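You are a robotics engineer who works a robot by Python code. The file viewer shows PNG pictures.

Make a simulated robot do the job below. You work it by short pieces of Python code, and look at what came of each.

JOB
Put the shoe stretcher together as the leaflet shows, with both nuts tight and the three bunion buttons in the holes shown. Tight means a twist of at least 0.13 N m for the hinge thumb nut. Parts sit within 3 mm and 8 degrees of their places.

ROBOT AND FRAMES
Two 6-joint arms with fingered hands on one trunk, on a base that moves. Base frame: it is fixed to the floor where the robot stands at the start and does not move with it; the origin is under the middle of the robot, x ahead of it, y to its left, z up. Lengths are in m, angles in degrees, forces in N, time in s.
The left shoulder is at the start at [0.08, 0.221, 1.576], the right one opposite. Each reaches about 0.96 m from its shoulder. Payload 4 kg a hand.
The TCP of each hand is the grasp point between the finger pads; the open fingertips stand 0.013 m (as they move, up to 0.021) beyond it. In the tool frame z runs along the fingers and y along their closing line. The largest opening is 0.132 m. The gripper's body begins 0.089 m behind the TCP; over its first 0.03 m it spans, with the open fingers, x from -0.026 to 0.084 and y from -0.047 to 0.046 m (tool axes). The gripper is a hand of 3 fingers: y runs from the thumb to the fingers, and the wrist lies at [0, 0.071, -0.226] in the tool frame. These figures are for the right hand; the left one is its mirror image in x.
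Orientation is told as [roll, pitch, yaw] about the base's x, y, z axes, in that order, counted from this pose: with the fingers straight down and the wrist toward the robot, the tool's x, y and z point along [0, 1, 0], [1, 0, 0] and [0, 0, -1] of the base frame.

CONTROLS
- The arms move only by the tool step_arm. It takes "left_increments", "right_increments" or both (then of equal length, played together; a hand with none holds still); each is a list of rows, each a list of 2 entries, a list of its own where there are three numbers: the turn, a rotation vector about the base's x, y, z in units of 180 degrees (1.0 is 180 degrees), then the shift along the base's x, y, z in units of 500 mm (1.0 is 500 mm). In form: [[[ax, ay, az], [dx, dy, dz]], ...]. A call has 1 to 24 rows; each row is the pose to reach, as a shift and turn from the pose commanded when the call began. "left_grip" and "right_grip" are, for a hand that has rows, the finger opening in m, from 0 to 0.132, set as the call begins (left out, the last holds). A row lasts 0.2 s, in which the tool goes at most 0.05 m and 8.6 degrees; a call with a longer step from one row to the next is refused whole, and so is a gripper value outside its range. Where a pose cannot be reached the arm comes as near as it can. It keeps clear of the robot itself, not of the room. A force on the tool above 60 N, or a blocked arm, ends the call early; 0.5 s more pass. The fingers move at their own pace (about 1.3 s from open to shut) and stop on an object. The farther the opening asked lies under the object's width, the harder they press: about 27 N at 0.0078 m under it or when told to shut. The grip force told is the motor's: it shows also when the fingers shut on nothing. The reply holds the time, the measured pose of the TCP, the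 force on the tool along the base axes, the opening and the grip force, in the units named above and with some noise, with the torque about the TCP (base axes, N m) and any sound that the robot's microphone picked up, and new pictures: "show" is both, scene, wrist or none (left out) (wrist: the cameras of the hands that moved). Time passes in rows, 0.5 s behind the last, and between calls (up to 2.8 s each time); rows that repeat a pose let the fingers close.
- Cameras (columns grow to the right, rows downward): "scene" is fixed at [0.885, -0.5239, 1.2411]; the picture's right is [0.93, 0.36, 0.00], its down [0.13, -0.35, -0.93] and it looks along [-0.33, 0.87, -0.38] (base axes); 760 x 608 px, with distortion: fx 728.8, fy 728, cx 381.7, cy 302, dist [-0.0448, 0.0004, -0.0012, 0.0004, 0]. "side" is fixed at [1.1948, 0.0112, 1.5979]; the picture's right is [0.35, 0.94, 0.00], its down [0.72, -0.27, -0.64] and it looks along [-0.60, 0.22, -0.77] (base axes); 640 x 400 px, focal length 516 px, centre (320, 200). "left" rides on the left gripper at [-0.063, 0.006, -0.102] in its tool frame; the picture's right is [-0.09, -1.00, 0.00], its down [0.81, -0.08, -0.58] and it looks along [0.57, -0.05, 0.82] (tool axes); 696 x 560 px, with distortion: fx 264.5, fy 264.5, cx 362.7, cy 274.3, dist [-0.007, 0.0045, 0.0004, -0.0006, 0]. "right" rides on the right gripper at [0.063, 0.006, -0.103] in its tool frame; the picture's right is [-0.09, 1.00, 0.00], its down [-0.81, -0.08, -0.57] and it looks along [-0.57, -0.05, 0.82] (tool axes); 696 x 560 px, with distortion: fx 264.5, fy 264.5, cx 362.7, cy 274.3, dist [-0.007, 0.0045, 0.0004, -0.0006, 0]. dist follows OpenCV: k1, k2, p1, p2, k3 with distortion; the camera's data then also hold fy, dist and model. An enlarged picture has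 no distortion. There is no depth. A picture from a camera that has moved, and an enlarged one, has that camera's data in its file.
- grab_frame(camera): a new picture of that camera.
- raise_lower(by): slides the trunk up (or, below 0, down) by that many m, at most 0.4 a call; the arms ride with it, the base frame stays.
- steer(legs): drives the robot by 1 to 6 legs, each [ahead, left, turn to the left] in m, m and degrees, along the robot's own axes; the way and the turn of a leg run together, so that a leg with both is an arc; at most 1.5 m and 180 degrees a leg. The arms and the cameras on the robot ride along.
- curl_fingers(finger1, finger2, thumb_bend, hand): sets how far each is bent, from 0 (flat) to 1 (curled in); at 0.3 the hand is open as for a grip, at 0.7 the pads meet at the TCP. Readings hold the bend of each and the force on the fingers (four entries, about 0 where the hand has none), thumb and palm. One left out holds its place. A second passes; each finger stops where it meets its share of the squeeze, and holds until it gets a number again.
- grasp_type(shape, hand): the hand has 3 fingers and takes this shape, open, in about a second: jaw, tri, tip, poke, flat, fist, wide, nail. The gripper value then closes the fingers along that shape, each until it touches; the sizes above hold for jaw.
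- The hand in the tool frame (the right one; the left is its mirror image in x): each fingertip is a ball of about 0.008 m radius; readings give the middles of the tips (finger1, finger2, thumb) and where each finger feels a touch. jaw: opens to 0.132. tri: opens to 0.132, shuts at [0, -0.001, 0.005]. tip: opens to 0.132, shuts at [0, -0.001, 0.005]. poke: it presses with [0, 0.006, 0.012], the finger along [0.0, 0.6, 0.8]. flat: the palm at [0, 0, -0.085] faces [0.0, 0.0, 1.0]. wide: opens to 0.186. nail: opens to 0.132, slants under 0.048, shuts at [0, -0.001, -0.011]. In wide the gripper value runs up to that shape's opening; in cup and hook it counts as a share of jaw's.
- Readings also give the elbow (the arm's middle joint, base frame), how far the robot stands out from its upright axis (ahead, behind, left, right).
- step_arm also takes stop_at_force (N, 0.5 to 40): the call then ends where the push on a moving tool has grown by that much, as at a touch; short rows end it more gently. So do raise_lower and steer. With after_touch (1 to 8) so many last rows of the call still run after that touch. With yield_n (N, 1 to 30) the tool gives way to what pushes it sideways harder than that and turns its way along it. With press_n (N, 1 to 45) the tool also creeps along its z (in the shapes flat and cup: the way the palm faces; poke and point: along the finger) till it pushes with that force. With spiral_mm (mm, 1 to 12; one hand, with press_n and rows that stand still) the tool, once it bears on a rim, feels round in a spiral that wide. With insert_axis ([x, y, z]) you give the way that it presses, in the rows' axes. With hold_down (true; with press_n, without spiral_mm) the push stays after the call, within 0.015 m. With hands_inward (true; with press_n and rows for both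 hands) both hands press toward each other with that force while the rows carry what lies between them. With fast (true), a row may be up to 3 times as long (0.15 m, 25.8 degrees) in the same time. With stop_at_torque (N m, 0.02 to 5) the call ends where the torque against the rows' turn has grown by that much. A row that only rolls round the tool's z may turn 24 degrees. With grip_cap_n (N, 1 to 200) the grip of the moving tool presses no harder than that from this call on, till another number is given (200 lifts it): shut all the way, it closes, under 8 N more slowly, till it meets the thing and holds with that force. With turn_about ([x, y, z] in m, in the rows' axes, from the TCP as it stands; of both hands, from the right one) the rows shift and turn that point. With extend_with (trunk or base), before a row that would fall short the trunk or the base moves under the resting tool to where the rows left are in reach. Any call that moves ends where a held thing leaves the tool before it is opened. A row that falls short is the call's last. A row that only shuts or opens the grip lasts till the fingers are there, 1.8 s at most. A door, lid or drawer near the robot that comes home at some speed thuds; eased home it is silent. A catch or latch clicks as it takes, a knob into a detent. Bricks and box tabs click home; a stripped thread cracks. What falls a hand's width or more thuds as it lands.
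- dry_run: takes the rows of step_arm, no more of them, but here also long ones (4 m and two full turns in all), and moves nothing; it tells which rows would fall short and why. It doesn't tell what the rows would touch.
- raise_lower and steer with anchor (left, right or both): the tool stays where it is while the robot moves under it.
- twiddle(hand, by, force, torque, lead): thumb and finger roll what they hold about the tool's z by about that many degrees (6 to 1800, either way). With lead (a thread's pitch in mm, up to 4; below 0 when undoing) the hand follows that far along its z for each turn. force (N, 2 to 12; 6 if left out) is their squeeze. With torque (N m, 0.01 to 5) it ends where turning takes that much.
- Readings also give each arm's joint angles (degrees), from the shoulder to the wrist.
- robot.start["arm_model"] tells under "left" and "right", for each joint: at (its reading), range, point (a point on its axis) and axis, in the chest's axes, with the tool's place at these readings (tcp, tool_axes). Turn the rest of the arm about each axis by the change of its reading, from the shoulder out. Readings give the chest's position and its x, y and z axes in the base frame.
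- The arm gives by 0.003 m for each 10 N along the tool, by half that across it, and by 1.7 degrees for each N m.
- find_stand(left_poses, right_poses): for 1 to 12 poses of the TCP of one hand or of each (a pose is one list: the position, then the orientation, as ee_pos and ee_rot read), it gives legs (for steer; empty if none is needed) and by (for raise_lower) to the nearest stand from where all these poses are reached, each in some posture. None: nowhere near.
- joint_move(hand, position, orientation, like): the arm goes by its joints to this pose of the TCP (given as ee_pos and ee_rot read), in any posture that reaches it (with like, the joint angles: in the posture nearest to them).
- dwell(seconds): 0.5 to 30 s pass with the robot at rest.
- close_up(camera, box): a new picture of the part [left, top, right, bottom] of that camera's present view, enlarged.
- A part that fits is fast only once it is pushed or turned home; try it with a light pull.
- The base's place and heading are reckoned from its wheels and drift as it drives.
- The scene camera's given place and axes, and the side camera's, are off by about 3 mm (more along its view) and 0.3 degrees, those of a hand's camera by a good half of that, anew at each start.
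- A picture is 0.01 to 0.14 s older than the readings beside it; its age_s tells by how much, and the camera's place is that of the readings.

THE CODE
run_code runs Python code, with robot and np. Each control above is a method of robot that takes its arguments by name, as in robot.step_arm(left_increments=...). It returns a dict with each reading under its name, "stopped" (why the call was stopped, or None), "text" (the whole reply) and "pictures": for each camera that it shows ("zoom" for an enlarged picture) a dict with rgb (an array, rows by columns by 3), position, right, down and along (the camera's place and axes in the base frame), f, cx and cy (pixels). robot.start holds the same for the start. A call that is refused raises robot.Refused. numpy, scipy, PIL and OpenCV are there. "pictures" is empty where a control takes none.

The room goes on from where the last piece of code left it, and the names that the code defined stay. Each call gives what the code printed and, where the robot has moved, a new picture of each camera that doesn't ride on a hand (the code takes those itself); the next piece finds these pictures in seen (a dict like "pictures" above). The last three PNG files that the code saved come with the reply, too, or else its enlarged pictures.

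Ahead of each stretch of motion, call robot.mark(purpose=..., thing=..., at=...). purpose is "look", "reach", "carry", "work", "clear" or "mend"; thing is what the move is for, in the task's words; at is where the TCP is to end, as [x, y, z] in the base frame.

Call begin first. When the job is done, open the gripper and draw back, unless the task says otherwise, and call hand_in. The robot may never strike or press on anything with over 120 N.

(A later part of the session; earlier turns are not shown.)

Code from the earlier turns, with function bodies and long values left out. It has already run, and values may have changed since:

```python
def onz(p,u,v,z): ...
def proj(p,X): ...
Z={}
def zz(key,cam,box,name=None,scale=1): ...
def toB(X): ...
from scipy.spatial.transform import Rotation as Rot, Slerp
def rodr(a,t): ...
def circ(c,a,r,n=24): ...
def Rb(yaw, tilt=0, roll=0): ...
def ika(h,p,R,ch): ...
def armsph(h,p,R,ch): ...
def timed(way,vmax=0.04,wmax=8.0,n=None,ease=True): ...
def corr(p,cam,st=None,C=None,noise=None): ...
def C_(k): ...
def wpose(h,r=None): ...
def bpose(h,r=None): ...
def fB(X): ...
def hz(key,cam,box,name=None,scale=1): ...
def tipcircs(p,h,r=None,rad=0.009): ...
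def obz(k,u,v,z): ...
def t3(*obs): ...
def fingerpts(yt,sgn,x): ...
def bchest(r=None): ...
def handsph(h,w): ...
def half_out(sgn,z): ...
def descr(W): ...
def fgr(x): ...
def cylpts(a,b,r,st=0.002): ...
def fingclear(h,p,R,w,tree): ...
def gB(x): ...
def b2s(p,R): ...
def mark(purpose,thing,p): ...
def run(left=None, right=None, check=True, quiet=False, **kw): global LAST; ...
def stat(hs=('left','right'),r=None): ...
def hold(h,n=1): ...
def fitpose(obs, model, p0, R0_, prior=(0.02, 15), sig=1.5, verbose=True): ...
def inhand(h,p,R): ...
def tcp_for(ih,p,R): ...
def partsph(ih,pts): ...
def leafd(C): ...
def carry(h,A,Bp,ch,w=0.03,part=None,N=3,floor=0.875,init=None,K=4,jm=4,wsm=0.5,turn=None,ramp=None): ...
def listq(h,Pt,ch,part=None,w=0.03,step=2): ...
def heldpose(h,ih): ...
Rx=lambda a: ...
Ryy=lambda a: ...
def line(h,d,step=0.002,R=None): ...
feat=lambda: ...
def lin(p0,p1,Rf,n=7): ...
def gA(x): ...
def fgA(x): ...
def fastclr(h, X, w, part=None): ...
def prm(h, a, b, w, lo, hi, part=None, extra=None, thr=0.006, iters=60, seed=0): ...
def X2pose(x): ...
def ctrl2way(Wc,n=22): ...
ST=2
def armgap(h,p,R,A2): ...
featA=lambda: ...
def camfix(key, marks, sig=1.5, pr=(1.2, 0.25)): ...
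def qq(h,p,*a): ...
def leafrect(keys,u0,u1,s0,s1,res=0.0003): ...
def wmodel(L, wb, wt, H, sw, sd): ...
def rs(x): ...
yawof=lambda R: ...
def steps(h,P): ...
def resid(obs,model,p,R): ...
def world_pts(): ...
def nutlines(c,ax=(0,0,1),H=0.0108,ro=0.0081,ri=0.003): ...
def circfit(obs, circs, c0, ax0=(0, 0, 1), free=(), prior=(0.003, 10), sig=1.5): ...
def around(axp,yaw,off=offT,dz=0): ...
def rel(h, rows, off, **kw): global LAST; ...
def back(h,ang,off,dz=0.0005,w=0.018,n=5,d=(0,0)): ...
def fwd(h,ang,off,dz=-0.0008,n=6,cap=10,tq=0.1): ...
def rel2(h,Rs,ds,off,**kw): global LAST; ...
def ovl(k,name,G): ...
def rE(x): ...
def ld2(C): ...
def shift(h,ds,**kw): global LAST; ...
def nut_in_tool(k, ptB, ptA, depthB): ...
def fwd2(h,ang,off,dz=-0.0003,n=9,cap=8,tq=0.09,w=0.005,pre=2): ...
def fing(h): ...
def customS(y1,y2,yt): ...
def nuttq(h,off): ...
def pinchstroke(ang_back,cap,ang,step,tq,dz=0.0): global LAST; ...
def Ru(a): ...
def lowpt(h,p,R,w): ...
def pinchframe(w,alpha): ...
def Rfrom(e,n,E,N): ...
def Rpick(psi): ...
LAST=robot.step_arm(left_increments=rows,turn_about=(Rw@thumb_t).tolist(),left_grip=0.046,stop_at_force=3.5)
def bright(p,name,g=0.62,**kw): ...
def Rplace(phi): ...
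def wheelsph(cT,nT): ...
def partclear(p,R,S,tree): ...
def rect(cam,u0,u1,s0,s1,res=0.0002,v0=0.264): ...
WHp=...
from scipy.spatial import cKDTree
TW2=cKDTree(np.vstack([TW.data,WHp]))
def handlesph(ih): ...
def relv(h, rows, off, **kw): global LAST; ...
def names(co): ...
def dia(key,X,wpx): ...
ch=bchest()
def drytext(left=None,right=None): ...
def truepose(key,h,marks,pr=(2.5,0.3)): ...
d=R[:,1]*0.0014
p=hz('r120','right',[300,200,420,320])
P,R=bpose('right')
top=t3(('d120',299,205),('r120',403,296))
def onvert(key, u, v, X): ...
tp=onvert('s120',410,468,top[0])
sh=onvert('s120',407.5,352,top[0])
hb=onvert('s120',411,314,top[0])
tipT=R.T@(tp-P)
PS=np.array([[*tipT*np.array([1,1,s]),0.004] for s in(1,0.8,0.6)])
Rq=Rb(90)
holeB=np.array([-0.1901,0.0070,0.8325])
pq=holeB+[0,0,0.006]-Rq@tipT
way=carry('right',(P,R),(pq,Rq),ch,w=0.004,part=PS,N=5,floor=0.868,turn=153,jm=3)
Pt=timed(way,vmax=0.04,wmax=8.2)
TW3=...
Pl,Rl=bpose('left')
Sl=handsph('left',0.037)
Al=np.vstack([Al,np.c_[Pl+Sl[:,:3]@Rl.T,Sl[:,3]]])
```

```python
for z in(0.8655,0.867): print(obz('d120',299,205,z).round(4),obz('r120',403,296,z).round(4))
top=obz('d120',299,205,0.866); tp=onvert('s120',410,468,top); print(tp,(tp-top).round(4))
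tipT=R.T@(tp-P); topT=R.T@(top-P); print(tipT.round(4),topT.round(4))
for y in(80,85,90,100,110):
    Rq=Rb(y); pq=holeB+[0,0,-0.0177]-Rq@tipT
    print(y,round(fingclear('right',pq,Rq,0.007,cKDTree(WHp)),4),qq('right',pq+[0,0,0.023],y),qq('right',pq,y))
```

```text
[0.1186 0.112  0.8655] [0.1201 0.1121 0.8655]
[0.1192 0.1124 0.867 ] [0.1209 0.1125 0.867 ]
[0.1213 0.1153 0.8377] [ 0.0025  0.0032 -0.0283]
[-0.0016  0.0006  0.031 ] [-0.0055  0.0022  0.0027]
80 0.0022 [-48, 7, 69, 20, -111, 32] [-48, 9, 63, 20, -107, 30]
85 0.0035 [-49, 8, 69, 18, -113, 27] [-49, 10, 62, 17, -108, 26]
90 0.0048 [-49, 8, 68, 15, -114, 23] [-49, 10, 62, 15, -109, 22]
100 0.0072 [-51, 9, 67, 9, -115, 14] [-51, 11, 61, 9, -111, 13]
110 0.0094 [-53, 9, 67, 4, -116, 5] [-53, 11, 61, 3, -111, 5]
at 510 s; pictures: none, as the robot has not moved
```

```python
def upright(Rt,axT):
    a=Rt@axT; a/=np.linalg.norm(a); w=np.cross(a,[0,0,-1.]); s=np.linalg.norm(w)
    return rodr(w/s,np.arcsin(s))@Rt if s>1e-9 else Rt
axP=(tipT-topT); axP/=np.linalg.norm(axP)
Rq=upright(Rb(88),axP); pq=holeB+[0,0,0.006]-Rq@tipT
print(pq,(-Rq[:2,2]).round(3),ika('right',pq,Rq,ch).round())
PS=np.array([[*(topT+(tipT-topT)*s),0.004] for s in(1,0.8,0.6)])
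P,R=bpose('right')
way=carry('right',(P,R),(pq,Rq),ch,w=0.004,part=PS,N=5,floor=0.868,turn=151,jm=3)
Pt=timed(way,vmax=0.04,wmax=8.2)
listq('right',Pt,ch,part=PS,w=0.004,step=2)
print(np.round([partclear(p,R_,PS,TW3) for p,R_ in Pt],3)); gaps=[armgap('right',p,R_,Al) for p,R_ in Pt]; print(np.round(gaps,3)); tx=drytext(right=Pt[:24]); print(tx,len(Pt),steps('right',Pt))
if tx=='OK' and min(gaps)>0.025 and len(Pt)<=23:
    run(right=Pt+[Pt[-1]]); fing('right')
    bright(hz('r121','right',[300,200,420,320]),'a.png',g=0.8)
    bright(zz('s121','scene',[312,320,372,368]),'b.png',g=0.7); bright(zz('d121','side',[280,160,330,200]),'c.png',g=0.7)
```

```text
[-0.196   0.0049  0.8689] [-0.136 -0.053] [ -54.    8.   68.   12. -112.   32.]
0 [0.118 0.115 0.876] yaw -59 [-0.  0.] [  0.   7.  71.  38. -61. 108.] low 0.841 clr 0.020
2 [0.094 0.107 0.903] yaw -45 [-0.03  0.01] [ -2.   5.  78.  37. -72. 101.] low 0.868 clr 0.020
4 [0.061 0.095 0.921] yaw -29 [-0.07  0.01] [ -6.   3.  84.  36. -82.  93.] low 0.886 clr 0.020
6 [0.021 0.082 0.932] yaw -12 [-0.1  -0.01] [-12.   1.  88.  34. -91.  86.] low 0.897 clr 0.020
8 [-0.022  0.067  0.936] yaw 4 [-0.12 -0.03] [-19.  -0.  91.  32. -97.  79.] low 0.901 clr 0.020
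10 [-0.065  0.052  0.935] yaw 21 [-0.14 -0.05] [ -26.   -1.   92.   30. -102.   72.] low 0.900 clr 0.020
12 [-0.106  0.037  0.928] yaw 37 [-0.15 -0.07] [ -34.   -1.   90.   27. -106.   64.] low 0.894 clr 0.020
14 [-0.144  0.024  0.916] yaw 54 [-0.14 -0.08] [ -42.    1.   86.   23. -109.   56.] low 0.881 clr 0.020
16 [-0.173  0.014  0.898] yaw 70 [-0.14 -0.07] [ -48.    4.   80.   19. -112.   46.] low 0.863 clr 0.020
18 [-0.192  0.006  0.875] yaw 85 [-0.14 -0.06] [ -53.    7.   71.   14. -112.   35.] low 0.841 clr 0.020
19 [-0.196  0.005  0.869] yaw 88 [-0.14 -0.05] [ -54.    8.   68.   12. -112.   32.] low 0.835 clr 0.020
[0.005 0.017 0.031 0.041 0.051 0.059 0.065 0.063 0.062 0.066 0.061 0.048 0.042 0.037 0.029 0.021 0.017 0.011 0.008 0.002]
[0.326 0.324 0.323 0.321 0.32  0.315 0.291 0.264 0.237 0.212 0.189 0.168 0.15  0.132 0.113 0.098 0.079 0.06  0.049 0.044]
OK 20 [0.023 8.189]
t 515.1 stopped: None
  right [-0.1959  0.0051  0.8689] yaw 88.3 lean [-0.129 -0.055] F [-0.2  0.2 -0.2] M [-0.02 -0.02 -0.01] w 0.0042 g 12.3 q [ -54.    8.   70.   12. -112.   32.]
['right_finger forces: [0.0, 9.9, 0.0, 0.1, 10.8, 0.0]', 'right_fingertips: [[0.0113, -0.0008, 0.0022], [-0.0119, 0.012, 0.0055], [0.0008, -0.0099, 0.0029]]', 'right_touch: [-, [-0.008, 0.0089, 0.0048], [-0.0019, -0.0046, 0.0044]]']
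at 515 s; pictures: scene, side, a.png, b.png, c.png
```

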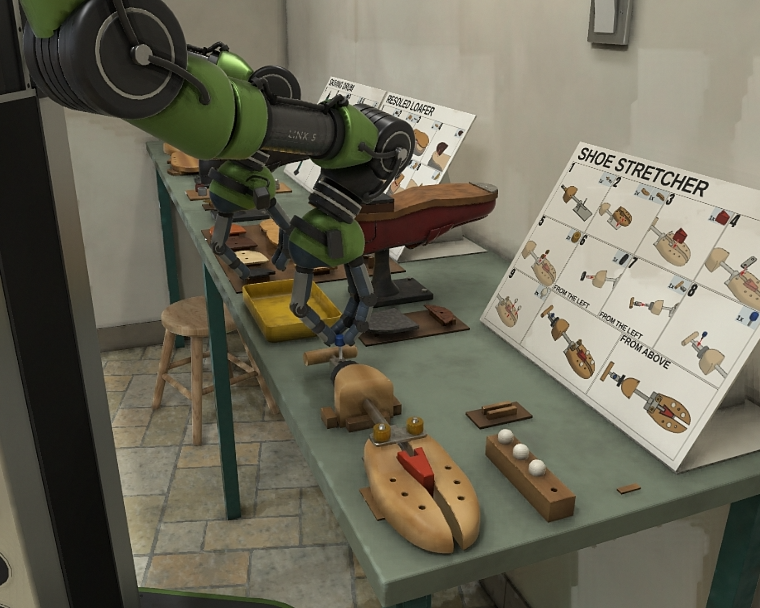

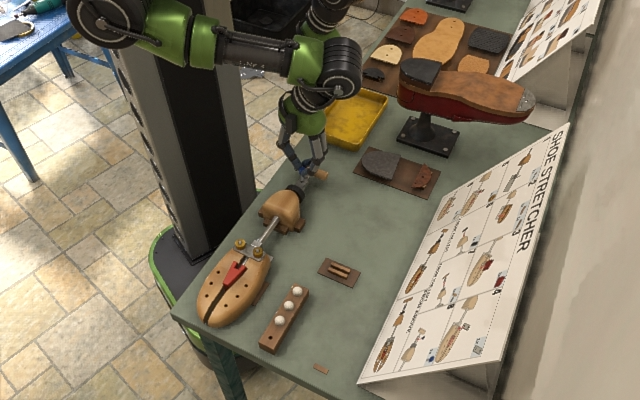

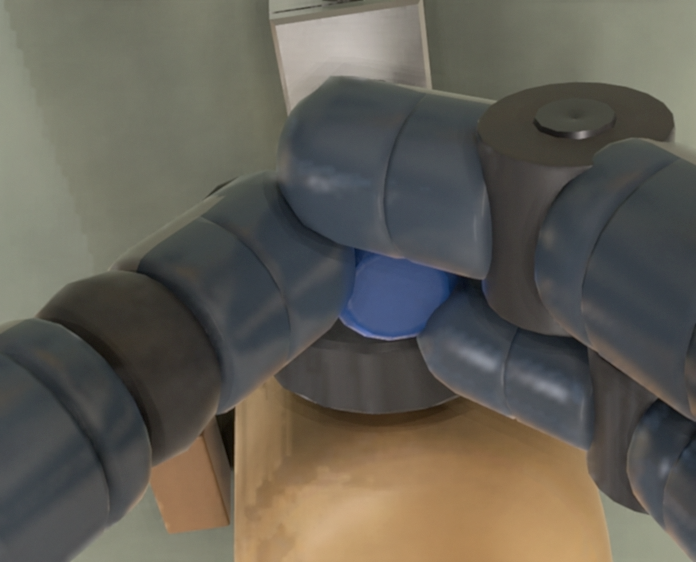

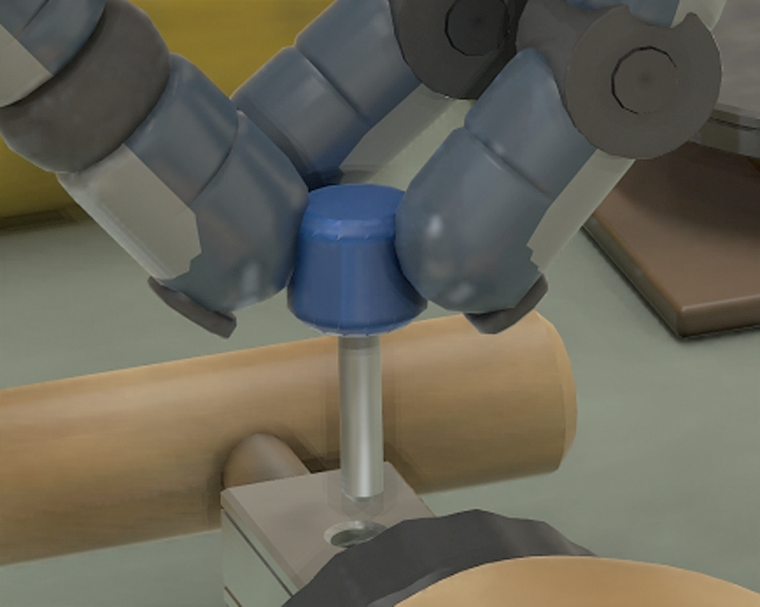

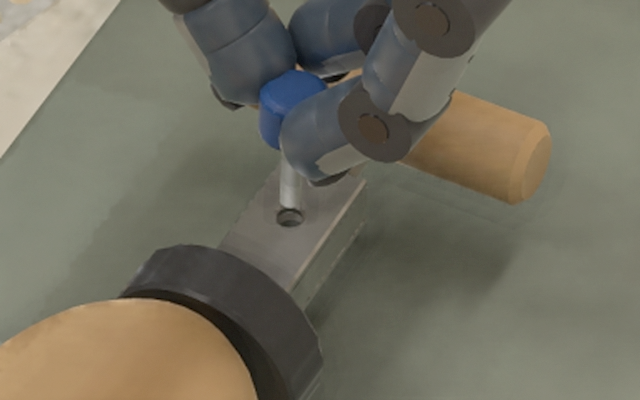

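```python
bright(zz('s122','scene',[329,336,353,368]),'b.png',g=0.7); bright(zz('d122','side',[292,165,316,187]),'c.png',g=0.7)
tip=t3(('s121',363,490),('d121',290,201)); top=t3(('s121',355,201),('d121',295,90)); ho=t3(('s121',356,534),('d121',290,217))
print(tip,top,ho,(tip[0]-ho[0]).round(4),(tip[0]-top[0]).round(4))
```

```text
(array([-0.1897,  0.0073,  0.8376]), [0.0, 0.0]) (array([-0.1922,  0.0078,  0.8676]), [0.1, 0.1]) (array([-0.1902,  0.0069,  0.8324]), [0.2, 0.2]) [0.0005 0.0005 0.0052] [ 0.0025 -0.0005 -0.03  ]
at 515 s; pictures: b.png, c.png
```

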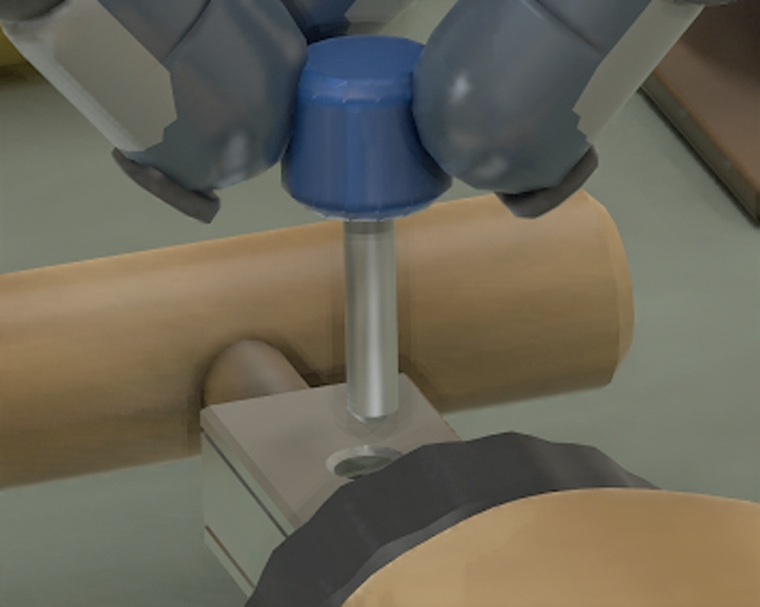

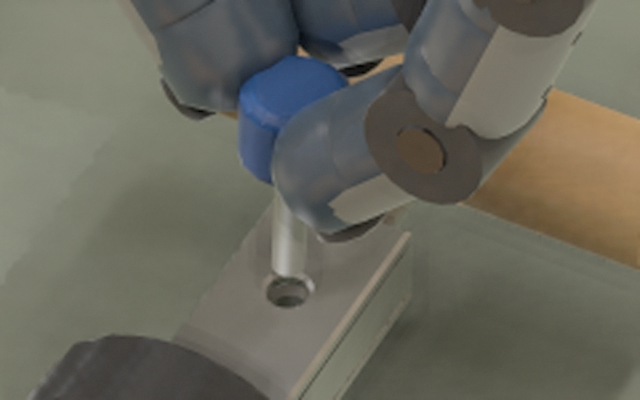

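```python
tip=t3(('s122',373,408),('d122',289,267)); top=t3(('s122',360,57),('d122',295,88)); ho=t3(('s122',367,464),('d122',289,291))
print(tip,top,ho,(tip[0]-ho[0]).round(4),(tip[0]-top[0]).round(4))
P,R=bpose('right'); offTip=R.T@(tip[0]-P)
a=np.array([0.7,2.3,0]); dd=np.array([-0.0005,-0.0004,0])
print('axis after',(Rot.from_rotvec(np.radians(a)).apply(tip[0]-top[0])).round(4))
rows=[(a*0.6,dd*0.6+[0,0,-0.001]),(a,dd+[0,0,-0.0025])]+[(a,dd+[0.02*max(0,z-0.005),0,-z]) for z in(0.004,0.0055,0.007,0.009,0.011,0.013,0.015,0.017,0.019,0.021)]
relv('right',rows,offTip,stop_at_force=3.0); fing('right')
bright(zz('s123','scene',[322,340,362,372]),'b.png',g=0.7); bright(zz('d123','side',[288,168,320,192]),'c.png',g=0.7)
```

```text
(array([-0.1898,  0.0074,  0.8374]), [0.1, 0.1]) (array([-0.1924,  0.0076,  0.8674]), [0.2, 0.2]) (array([-0.1903,  0.007 ,  0.8322]), [0.1, 0.1]) [0.0005 0.0004 0.0052] [ 0.0026 -0.0002 -0.03  ]
axis after [ 0.0014  0.0002 -0.0301]
t 518.0 stopped: None
  right [-0.1933  0.0045  0.8472] yaw 88.0 lean [-0.09  -0.068] F [ 0.2 -0.1 -1.2] M [-0.01 -0.03  0.03] w 0.0041 g 13.4 q [ -53.    8.   66.   13. -108.   29.]
['right_finger forces: [0.0, 10.0, 0.1, 0.0, 11.2, 0.0]', 'right_fingertips: [[0.0113, -0.0008, 0.0022], [-0.0119, 0.012, 0.0055], [0.0001, -0.0116, 0.0028]]', 'right_touch: [-, [-0.0079, 0.0077, 0.0045], [-0.0019, -0.0047, 0.0045]]']
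at 518 s; pictures: scene, side, b.png, c.png
```

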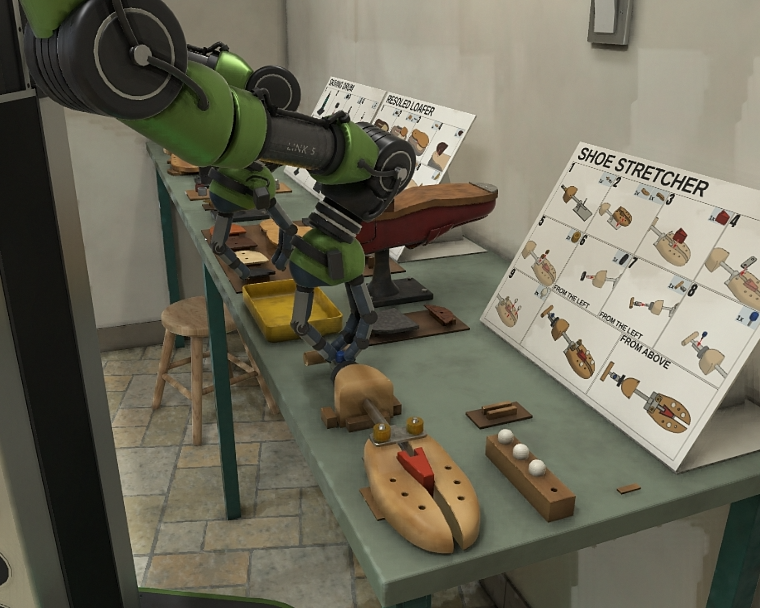

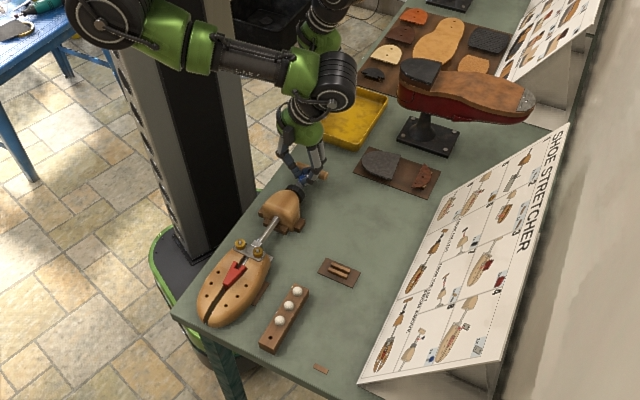

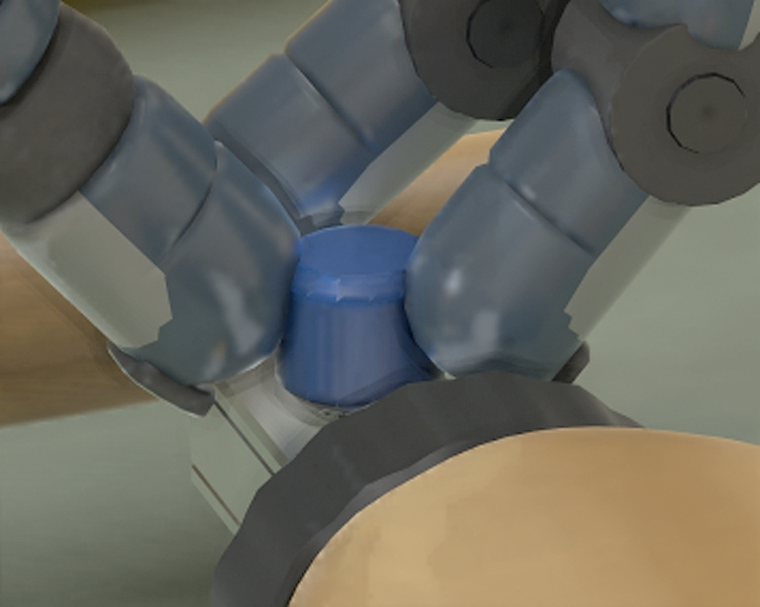

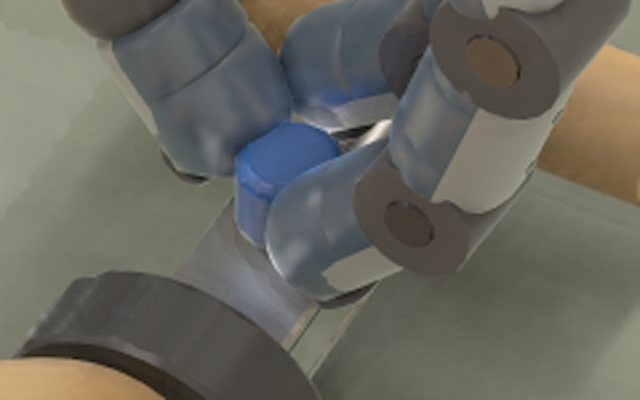

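```python
print(t3(('s123',358,250),('d123',293,156)))
shift('right',[(0,0,-z) for z in(0.001,0.002,0.003,0.004,0.005)],stop_at_force=3.0); fing('right')
bright(zz('s124','scene',[322,340,362,372]),'b.png',g=0.7); bright(zz('d124','side',[288,168,320,192]),'c.png',g=0.7)
```

```text
(array([-0.1905,  0.0078,  0.8457]), [0.2, 0.2])
t 519.5 stopped: stopped in row 5 (right hand): the force on the tool changed by as much as was asked; the commanded pose now lies on the row's line, as far along as the tool got
  right [-0.1945  0.0056  0.8459] yaw 88.0 lean [-0.088 -0.07 ] F [-0.4 -0.1  1.9] M [-0.01 -0.01  0.02] w 0.0041 g 12.9 q [ -53.    8.   66.   13. -107.   29.]
  > stopped in row 5 (right hand): the force on the tool changed by as much as was asked; the commanded pose now lies on the row's line, as far along as the tool got
['right_finger forces: [0.0, 10.6, 0.1, 0.1, 11.1, 0.0]', 'right_fingertips: [[0.0113, -0.0008, 0.0022], [-0.0119, 0.012, 0.0055], [0.0001, -0.0116, 0.0028]]', 'right_touch: [-, [-0.0077, 0.0084, 0.005], [-0.0022, -0.0057, 0.0036]]']
at 519 s; pictures: scene, side, b.png, c.png
```

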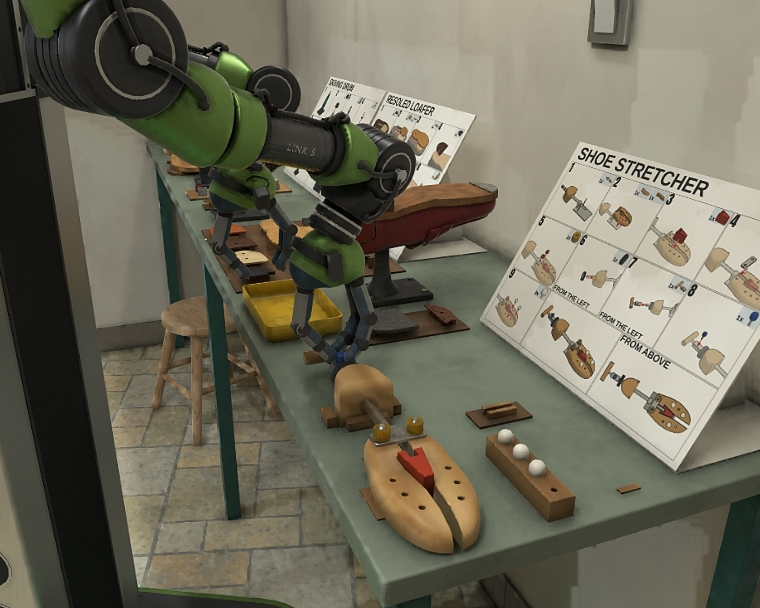

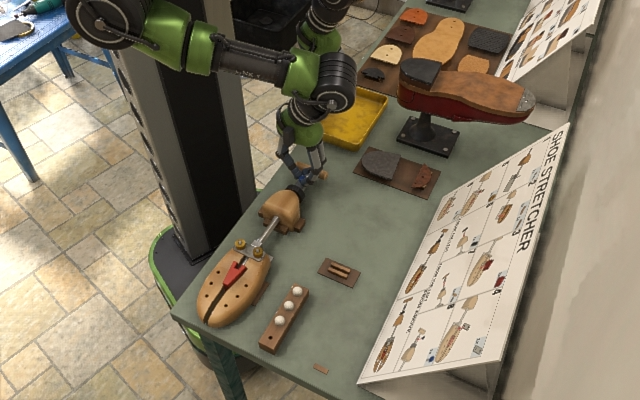

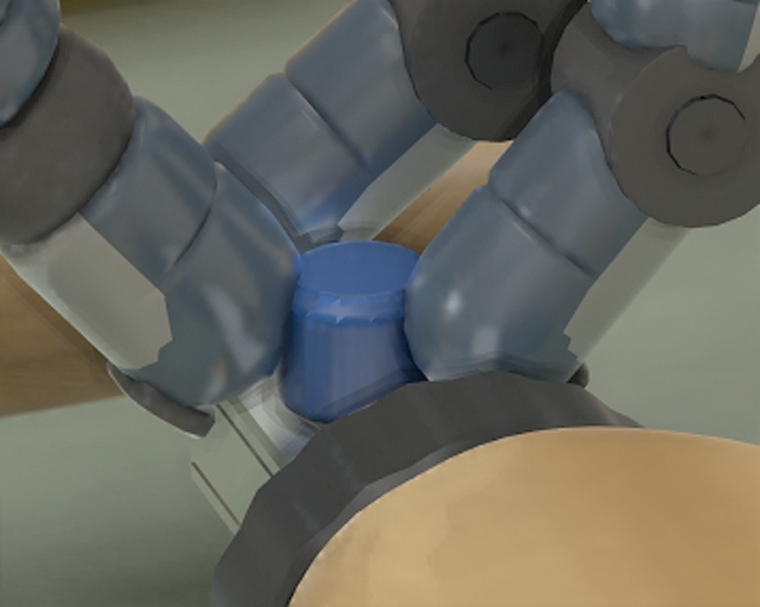

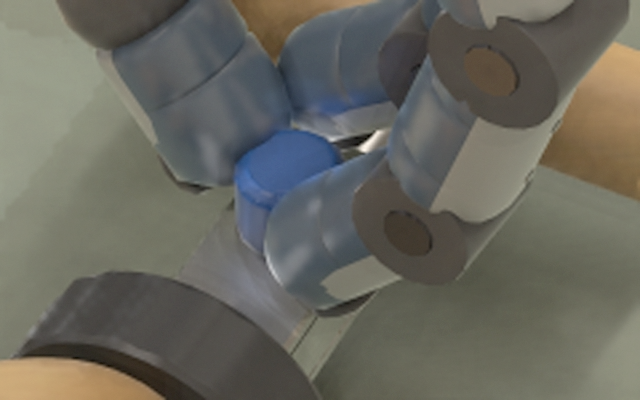

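```python
P,R=bpose('right'); mark('clear','blue pin',P+np.array([0,0,0.03]))
rows=[((0,0,0),(0,0,0.0003)),((0,0,0),(0,0,0.001)),((0.5,0,0),(0,0,0.005)),((2.5,0,0),(0,0,0.016)),((5.5,1.5,0),(0.003,0,0.031))]
relv('right',rows,(0,0,0),right_grip=0.028); fing('right')
bright(zz('s125','scene',[310,335,370,383]),'a.png',g=0.7); bright(zz('s126','scene',[365,435,485,531]),'b.png',g=0.8); bright(zz('d126','side',[195,250,275,325]),'c.png',g=0.8)
```

```text
t 521.8 stopped: None
  right [-0.1904  0.0041  0.8779] yaw 87.8 lean [-0.064 -0.164] F [ 1.1 -0.3  0.5] M [-0.01 -0.01  0.04] w 0.0279 g 0.1 q [ -53.    2.   79.   12. -109.   30.]
['right_finger forces: [0.0, 0.1, 0.0, 0.1, 0.0, 0.0]', 'right_fingertips: [[0.0121, 0.0208, 0.005], [-0.0122, 0.0221, 0.0054], [0.0003, -0.0226, 0.004]]']
at 522 s; pictures: scene, side, a.png, b.png, c.png
```

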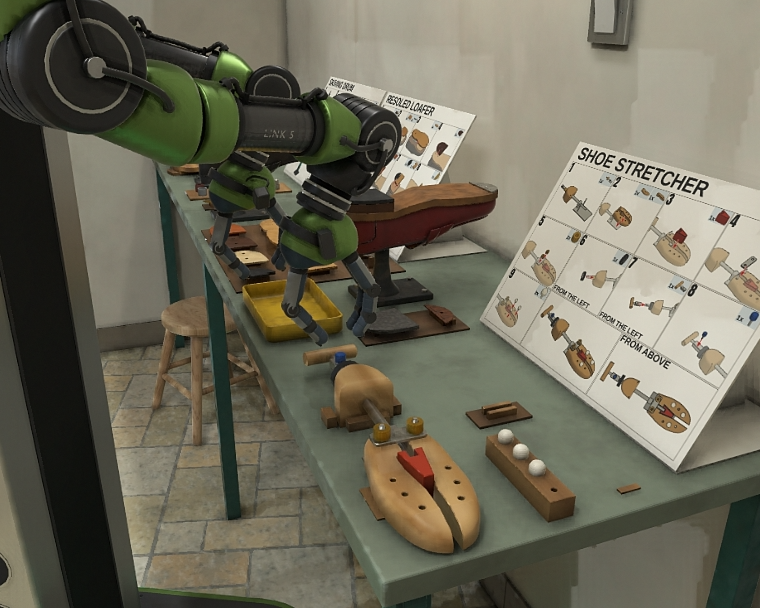

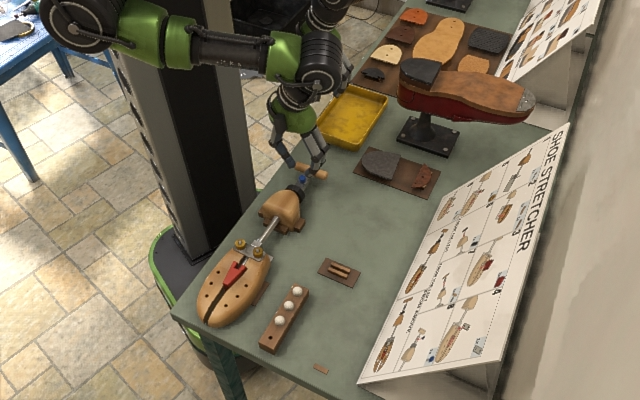

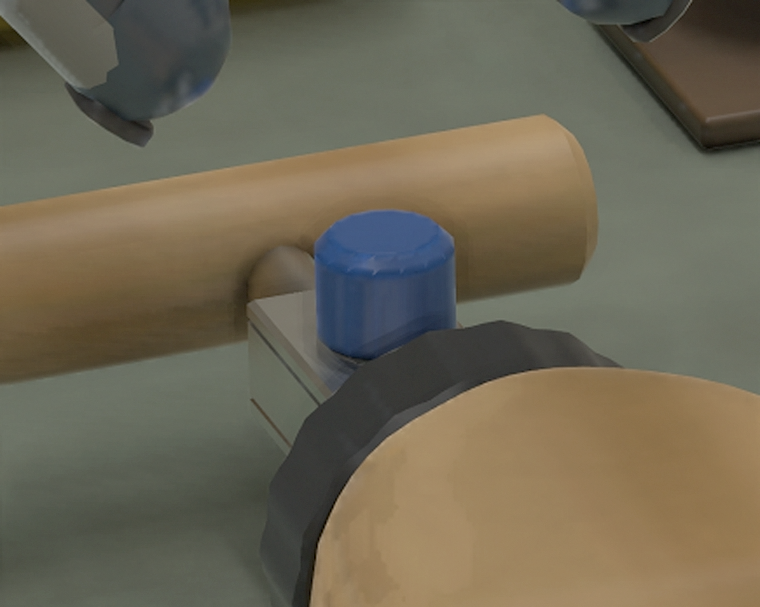

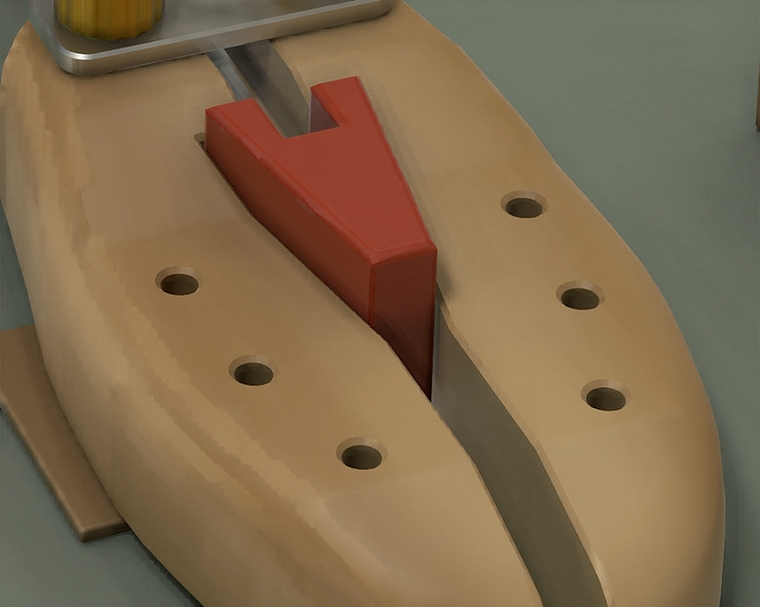

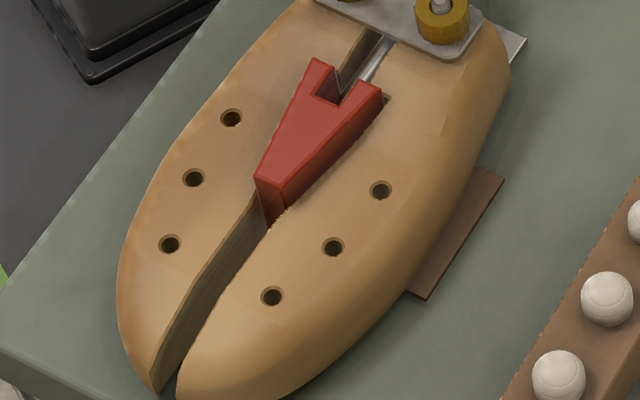

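```python
HO={}
for n,a,b in(('A1',(177,280),(231,117)),('A2',(251,370),(193,177)),('A3',(359,453),(170,243)),('B1',(523,204),(381,189)),('B2',(580,295),(333,246)),('B3',(605,395),(272,296))):
    X,r=t3(('s126',*a),('d126',*b)); HO[n]=X; print(n,X,r)
Wd=[t3(('s126',*a),('d126',*b))[0] for a,b in(((206,110),(314,58)),((358,76),(381,87)),((436,249),(279,186)),((372,262),(255,175)))]
print(np.array(Wd),'hole dia',dia('s126',HO['B3'],39),dia('s126',HO['B3'],49))
Wd=np.array(Wd)
wp=[]
for s in np.linspace(0,1,50):
    l=Wd[0]+(Wd[3]-Wd[0])*s; r=Wd[1]+(Wd[2]-Wd[1])*s
    for t in np.linspace(0,1,12):
        for dz in((0,-0.003,-0.006) if t in(0,1) or s in(0,1) else (0,)): wp.append(l+(r-l)*t+[0,0,dz])
nutp=[[0.001+0.009*np.cos(t),v+0.009*np.sin(t),z] for v in(-0.012,0.023) for t in np.linspace(0,2*np.pi,24) for z in(0.845,0.853)]
def btnp(c): return [[c[0]+r*np.cos(t),c[1]+r*np.sin(t),c[2]+z] for r,z in((0.0082,0.002),(0.0082,0.0065),(0.007,0.010),(0.0045,0.012)) for t in np.linspace(0,2*np.pi,20)]
def fsph(yt,yf,yi,gx):
    # thumb, gripping finger (at x=gx) and idle finger
    return np.array(fingerpts(yt,-1,0)+fingerpts(yf,1,gx)+fingerpts(yi,1,-gx))
def gclear(c,yaw,gx,tree,yo=0.0185):
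    R=Rb(yaw); p=c-R@np.array([gx/2,0,0])+[0,0,0.0143]; out=[]
    for S in(fsph(0.013,0.013,0.0,gx),fsph(yo,yo,yo,gx)):
        S=S.copy(); S[[14,29,44],3]=0.0083
        out.append((tree.query(p+S[:,:3]@R.T)[0]-S[:,3]).min())
    return round(min(out)*1e3,1)
BT={'b1':np.array([0.0288,0.1145,0.8243]),'b2':np.array([0.0586,0.1145,0.8243]),'b3':np.array([0.0884,0.1145,0.8243])}
yaws=list(range(30,240,15)); print('yaw',yaws)
for n,others in(('B3',['B1','A2']),('B1',['B3','A2']),('A2',['B1','B3'])):
    for gx in(0.012,-0.012):
        tr=cKDTree(np.vstack([wp,nutp])); tr2=cKDTree(np.vstack([wp,nutp]+[btnp(HO[o]) for o in others]))
        print(n,gx,[gclear(HO[n],y,gx,tr) for y in yaws]); print('   all ',[gclear(HO[n],y,gx,tr2) for y in yaws])
for nm,c,o in(('neighbour at -u',BT['b3'],BT['b2']),('neighbour at +u',BT['b1'],BT['b2'])):
    for gx in(0.012,-0.012): print(nm,gx,[gclear(c,y,gx,cKDTree(btnp(o)),yo=0.02) for y in yaws])
```

```text
A1 [ 0.0574 -0.0247  0.8313] [0.1, 0.1]
A2 [ 0.0815 -0.023   0.8313] [0.0, 0.0]
A3 [ 0.1042 -0.0161  0.8311] [0.0, 0.0]
B1 [0.0583 0.0327 0.8313] [0.1, 0.1]
B2 [0.0824 0.0301 0.8314] [0.1, 0.1]
B3 [0.1054 0.0225 0.8314] [0.1, 0.1]
[[ 0.0308 -0.0088  0.8408]
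 [ 0.0309  0.0169  0.8414]
 [ 0.0768  0.0082  0.8418]
 [ 0.0761 -0.0015  0.841 ]] hole dia 0.00564733457334211 0.007095369079327267
yaw [30, 45, 60, 75, 90, 105, 120, 135, 150, 165, 180, 195, 210, 225]
B3 0.012 [np.float64(1.8), np.float64(6.8), np.float64(12.9), np.float64(19.5), np.float64(25.2), np.float64(23.6), np.float64(19.9), np.float64(16.0), np.float64(11.4), np.float64(6.1), np.float64(1.0), np.float64(-1.7), np.float64(1.3), np.float64(0.2)]
   all  [np.float64(1.8), np.float64(6.8), np.float64(8.6), np.float64(12.4), np.float64(18.8), np.float64(20.0), np.float64(14.4), np.float64(8.7), np.float64(5.0), np.float64(5.2), np.float64(1.0), np.float64(-1.7), np.float64(1.3), np.float64(0.2)]
B3 -0.012 [np.float64(0.1), np.float64(-0.8), np.float64(3.0), np.float64(8.2), np.float64(9.5), np.float64(6.5), np.float64(4.8), np.float64(3.8), np.float64(0.5), np.float64(-5.0), np.float64(-2.6), np.float64(1.1), np.float64(-0.4), np.float64(-1.2)]
   all  [np.float64(0.1), np.float64(-0.8), np.float64(3.0), np.float64(7.9), np.float64(9.5), np.float64(6.5), np.float64(3.8), np.float64(1.7), np.float64(0.5), np.float64(-5.0), np.float64(-2.6), np.float64(1.1), np.float64(-0.4), np.float64(-1.2)]
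B1 0.012 [np.float64(-5.9), np.float64(-6.2), np.float64(-6.7), np.float64(-6.3), np.float64(-6.5), np.float64(-5.2), np.float64(-1.5), np.float64(3.1), np.float64(9.4), np.float64(5.9), np.float64(1.5), np.float64(-3.2), np.float64(-6.1), np.float64(-6.3)]
   all  [np.float64(-5.9), np.float64(-6.2), np.float64(-6.7), np.float64(-6.3), np.float64(-6.5), np.float64(-5.2), np.float64(-1.5), np.float64(3.1), np.float64(5.8), np.float64(5.9), np.float64(1.5), np.float64(-3.2), np.float64(-6.1), np.float64(-6.3)]
B1 -0.012 [np.float64(1.1), np.float64(-3.0), np.float64(-5.9), np.float64(-6.2), np.float64(-6.6), np.float64(-6.6), np.float64(-6.5), np.float64(-5.2), np.float64(-4.6), np.float64(-5.5), np.float64(-7.2), np.float64(-7.5), np.float64(-7.5), np.float64(-7.3)]
   all  [np.float64(1.1), np.float64(-3.0), np.float64(-5.9), np.float64(-6.2), np.float64(-6.6), np.float64(-6.6), np.float64(-6.5), np.float64(-5.2), np.float64(-4.6), np.float64(-5.5), np.float64(-7.2), np.float64(-7.5), np.float64(-7.5), np.float64(-7.3)]
A2 0.012 [np.float64(8.5), np.float64(4.8), np.float64(0.6), np.float64(-3.4), np.float64(-6.0), np.float64(-5.9), np.float64(-4.7), np.float64(-6.1), np.float64(-7.6), np.float64(-7.6), np.float64(-6.8), np.float64(-4.1), np.float64(-3.0), np.float64(-0.8)]
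   all  [np.float64(8.5), np.float64(4.8), np.float64(0.6), np.float64(-3.4), np.float64(-6.0), np.float64(-5.9), np.float64(-4.7), np.float64(-6.1), np.float64(-7.6), np.float64(-7.6), np.float64(-6.8), np.float64(-4.1), np.float64(-3.0), np.float64(-0.8)]
A2 -0.012 [np.float64(-4.6), np.float64(-3.6), np.float64(-7.5), np.float64(-7.7), np.float64(-7.2), np.float64(-5.5), np.float64(-6.0), np.float64(-5.9), np.float64(-4.7), np.float64(-1.3), np.float64(3.6), np.float64(8.7), np.float64(12.8), np.float64(16.3)]
   all  [np.float64(-4.6), np.float64(-3.6), np.float64(-7.5), np.float64(-7.7), np.float64(-7.2), np.float64(-5.5), np.float64(-6.0), np.float64(-5.9), np.float64(-4.7), np.float64(-1.3), np.float64(3.6), np.float64(8.7), np.float64(12.8), np.float64(14.0)]
neighbour at -u 0.012 [np.float64(4.9), np.float64(10.8), np.float64(15.1), np.float64(14.6), np.float64(11.0), np.float64(7.3), np.float64(3.8), np.float64(-0.8), np.float64(-5.4), np.float64(-8.0), np.float64(-5.7), np.float64(-4.0), np.float64(-7.8), np.float64(-8.0)]
neighbour at -u -0.012 [np.float64(-5.3), np.float64(-0.8), np.float64(0.8), np.float64(-2.5), np.float64(-3.7), np.float64(-4.3), np.float64(-5.7), np.float64(-8.0), np.float64(-7.8), np.float64(-4.0), np.float64(-5.7), np.float64(-8.0), np.float64(-5.4), np.float64(-0.8)]
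neighbour at +u 0.012 [np.float64(-7.8), np.float64(-8.1), np.float64(-5.8), np.float64(-4.2), np.float64(-3.5), np.float64(-2.3), np.float64(0.8), np.float64(-0.7), np.float64(-5.4), np.float64(-7.7), np.float64(-5.7), np.float64(-1.0), np.float64(5.0), np.float64(10.7)]
neighbour at +u -0.012 [np.float64(-5.5), np.float64(-0.7), np.float64(3.8), np.float64(7.1), np.float64(10.8), np.float64(14.5), np.float64(15.2), np.float64(10.7), np.float64(5.0), np.float64(-1.0), np.float64(-5.7), np.float64(-7.7), np.float64(-5.4), np.float64(-0.7)]
at 522 s; pictures: none, as the robot has not moved
```

```python
ch=bchest()
def bpick(c,yaw,gx,z=0.8387,y0=0.0007):
    R=Rb(yaw); p=c-R@np.array([gx/2,y0,0]); p[2]=z; return p,R
pk,Rk=bpick(BT['b3'],100,0.012); hov=pk+[0,0,0.017]
A=bpose('right')
way=carry('right',A,(hov,Rk),ch,w=0.028,N=3,floor=0.868,jm=3)
Pt=timed(way,vmax=0.042,wmax=7)
listq('right',Pt,ch,w=0.028,step=1)
TW4=cKDTree(np.vstack([TW3.data,btnp(np.array([-0.19,0.007,0.8325])),wp,nutp]))
cl=np.round([fingclear('right',p,R_,0.028,TW4) for p,R_ in Pt],3); tx=drytext(right=Pt); print(cl,tx,steps('right',Pt))
if tx=='OK' and cl.min()>0.006:
    mark('reach','bunion button',pk)
    run(right=Pt+[Pt[-1]],right_grip=0.027)
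    p=hz('r127','right',[280,170,440,310]); T_,Cs=tipcircs(p,'right',rad=0.008)
    bright(p,'a.png',g=0.9,lines=Cs+[circ(fB(BT['b3']+[0,0,0.010]),[0,0,1],0.007),circ(fB(BT['b3']),[0,0,1],0.0082)])
    bright(hz('r127w','right',[200,100,520,380]),'b.png',g=0.9)
```

```text
0 [-0.175  0.01   0.884] yaw 88 [-0.06 -0.18] [ -50.    1.   81.   10. -110.   27.] low 0.866 clr 0.020
1 [-0.148  0.021  0.893] yaw 89 [-0.05 -0.2 ] [ -46.    0.   84.    7. -112.   22.] low 0.875 clr 0.020
2 [-0.113  0.036  0.902] yaw 91 [-0.05 -0.24] [ -41.   -1.   86.    4. -112.   14.] low 0.883 clr 0.020
3 [-0.077  0.05   0.906] yaw 92 [-0.04 -0.25] [ -35.   -0.   86.    0. -112.    7.] low 0.887 clr 0.020
4 [-0.041  0.064  0.909] yaw 93 [-0.03 -0.25] [ -29.    2.   85.   -3. -112.   -1.] low 0.890 clr 0.020
5 [-0.005  0.078  0.909] yaw 95 [-0.02 -0.24] [ -24.    4.   82.   -6. -112.   -8.] low 0.890 clr 0.020
6 [0.031 0.092 0.905] yaw 96 [-0.01 -0.18] [ -20.    9.   74.   -9. -112.  -15.] low 0.887 clr 0.020
7 [0.066 0.104 0.893] yaw 98 [-0.   -0.11] [ -16.   16.   63.  -12. -111.  -20.] low 0.876 clr 0.020
8 [0.086 0.112 0.87 ] yaw 99 [-0.   -0.04] [ -14.   24.   46.  -14. -105.  -22.] low 0.856 clr 0.020
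9 [0.094 0.115 0.856] yaw 100 [0. 0.] [-14.  31.  30. -15. -99. -21.] low 0.842 clr 0.020
[0.023 0.023 0.031 0.039 0.05  0.044 0.056 0.044 0.022 0.01 ] OK [0.039 4.626]
t 524.6 stopped: None
  right [0.0944 0.1132 0.8526] yaw 100.0 lean [-0.002 -0.   ] F [ 0.5 -0.3  0. ] M [ 0.01  0.01 -0.01] w 0.0277 g 0.0 q [ -14.   29.   34.  -15. -100.  -21.]
at 525 s; pictures: scene, side, a.png, b.png
```

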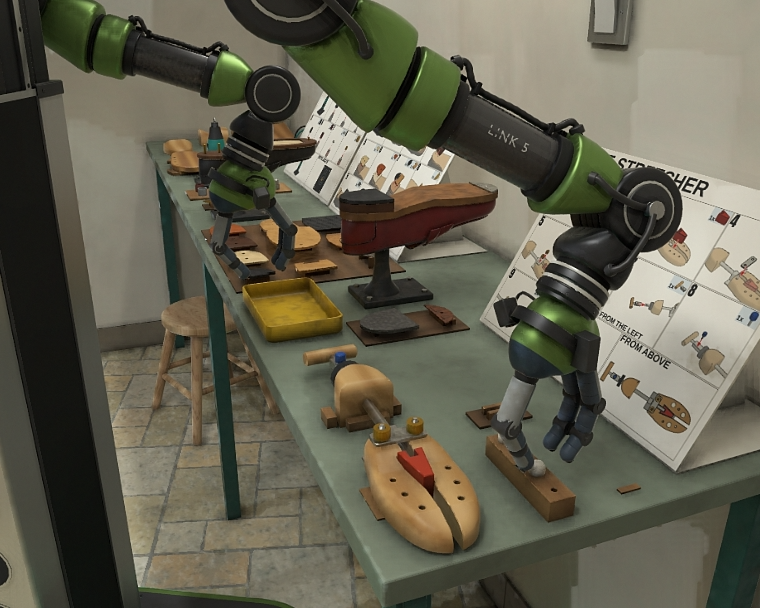

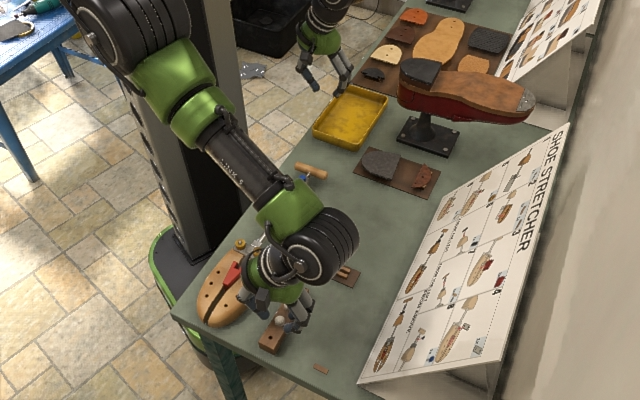

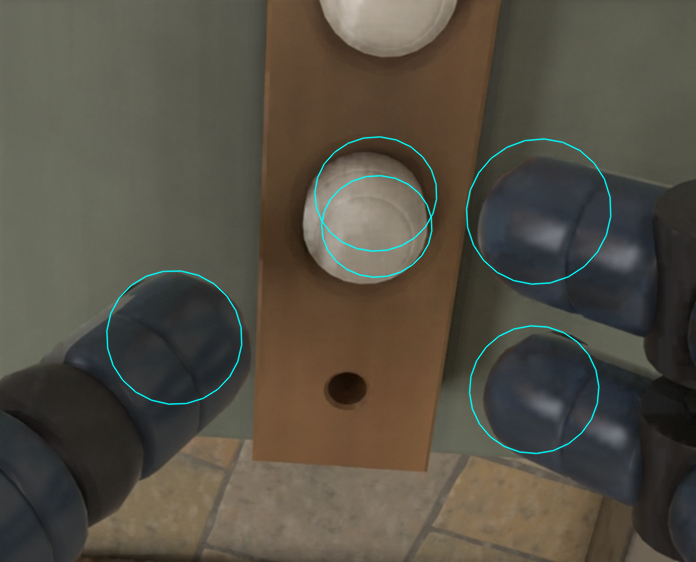

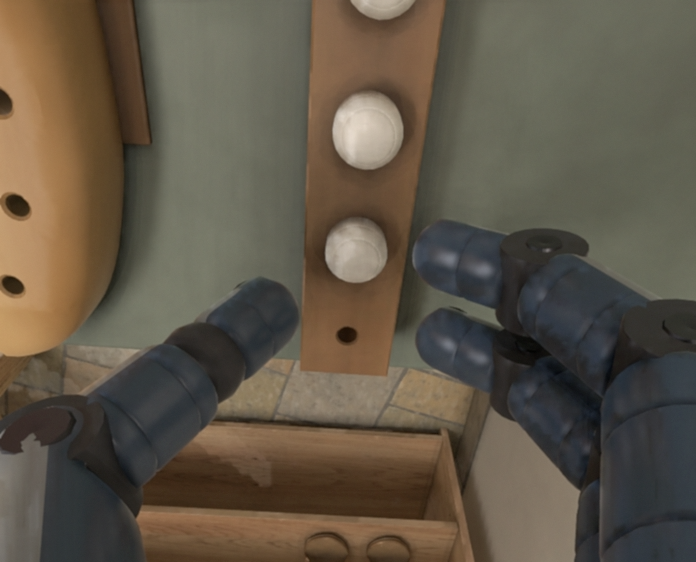

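```python
fing('right')
marks=[(np.array([0.0884,0.1145,0.8295]),356,250),(np.array([0.0586,0.1145,0.8295]),368,130),(np.array([0.1180,0.1144,0.8243]),346,336),(np.array([0.1333,0.1006,0.8242]),301,371),(np.array([0.1333,0.128,0.8242]),388,375),(HO['B2'],15,205),(HO['B3'],11,285)]
Pt_=truepose('r127w','right',marks); print(Pt_,pk,(pk-Pt_).round(4))
bright(zz('s127','scene',[500,425,600,505]),'b.png',g=0.7)
P,R=bpose('right')
for k in('s127',): print([proj(C_(k),fB(Pt_+R@np.array(t))).round(0) for t in LAST['right_fingertips']])
# where the balls are in the tool frame as the hand camera sees them
cam=corr(Z['r127'],'right',ST); Pw,Rw=wpose('right')
for nm,u,v,t in(('f1',546,226,LAST['right_fingertips'][0]),('f2',546,396,LAST['right_fingertips'][1]),('th',180,345,LAST['right_fingertips'][2])):
    X=onz(cam,u,v,(Pw+Rw@np.array(t))[2]); print(nm,(Rw.T@(X-Pw)).round(4),t)
```

```text
['right_finger forces: [0.0, 0.0, 0.0, 0.1, 0.0, 0.0]', 'right_fingertips: [[0.0121, 0.0208, 0.005], [-0.0119, 0.0204, 0.0051], [0.0003, -0.0226, 0.004]]']
shot [ 1.37 -0.8   0.11  0.09 -0.04 -0.02] res 1.6
true - read [-0.0009  0.0012 -0.0006]
[0.0935 0.1144 0.852 ] [0.0944 0.1149 0.8387] [ 0.0009  0.0004 -0.0133]
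[array([370., 140.]), array([500., 230.]), array([182., 276.])]
f1 [0.0103 0.0218 0.005 ] [0.0121, 0.0208, 0.005]
f2 [-0.0131  0.022   0.0051] [-0.0119, 0.0204, 0.0051]
th [-0.0008 -0.0221  0.004 ] [0.0003, -0.0226, 0.004]
at 525 s; pictures: b.png
```

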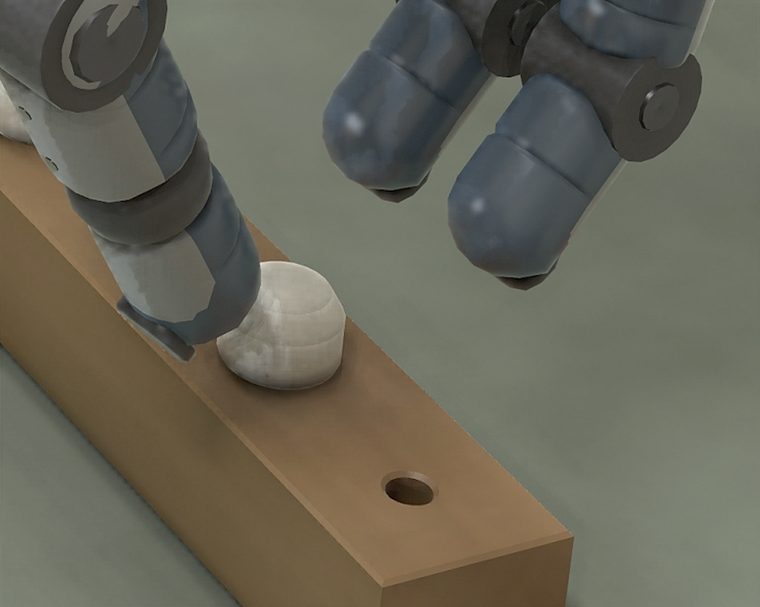

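```python
d=np.array([-0.0001,-0.0005,-0.0138])
shift('right',[d*np.array([min(1,2*t),min(1,2*t),t]) for t in(0.33,0.64,0.88,1)],right_grip=0.021,stop_at_force=2.5); fing('right')
p=hz('r128','right',[300,200,420,320]); T_,Cs=tipcircs(p,'right',rad=0.008)
bright(p,'a.png',g=0.9,lines=Cs)
bright(zz('s128','scene',[505,435,585,499]),'b.png',g=0.7)
```

```text
t 526.0 stopped: None
  right [0.0939 0.1143 0.8397] yaw 100.0 lean [-0.002 -0.   ] F [-0.2  0.1  1. ] M [0.01 0.01 0.  ] w 0.0207 g 0.1 q [-14.  33.  24. -15. -94. -20.]
['right_finger forces: [0.0, 0.0, 0.0, 0.0, 0.1, 0.0]', 'right_fingertips: [[0.0111, 0.0178, 0.005], [-0.0122, 0.0188, 0.0044], [-0.0001, -0.0185, 0.0041]]']
at 526 s; pictures: scene, side, a.png, b.png
```

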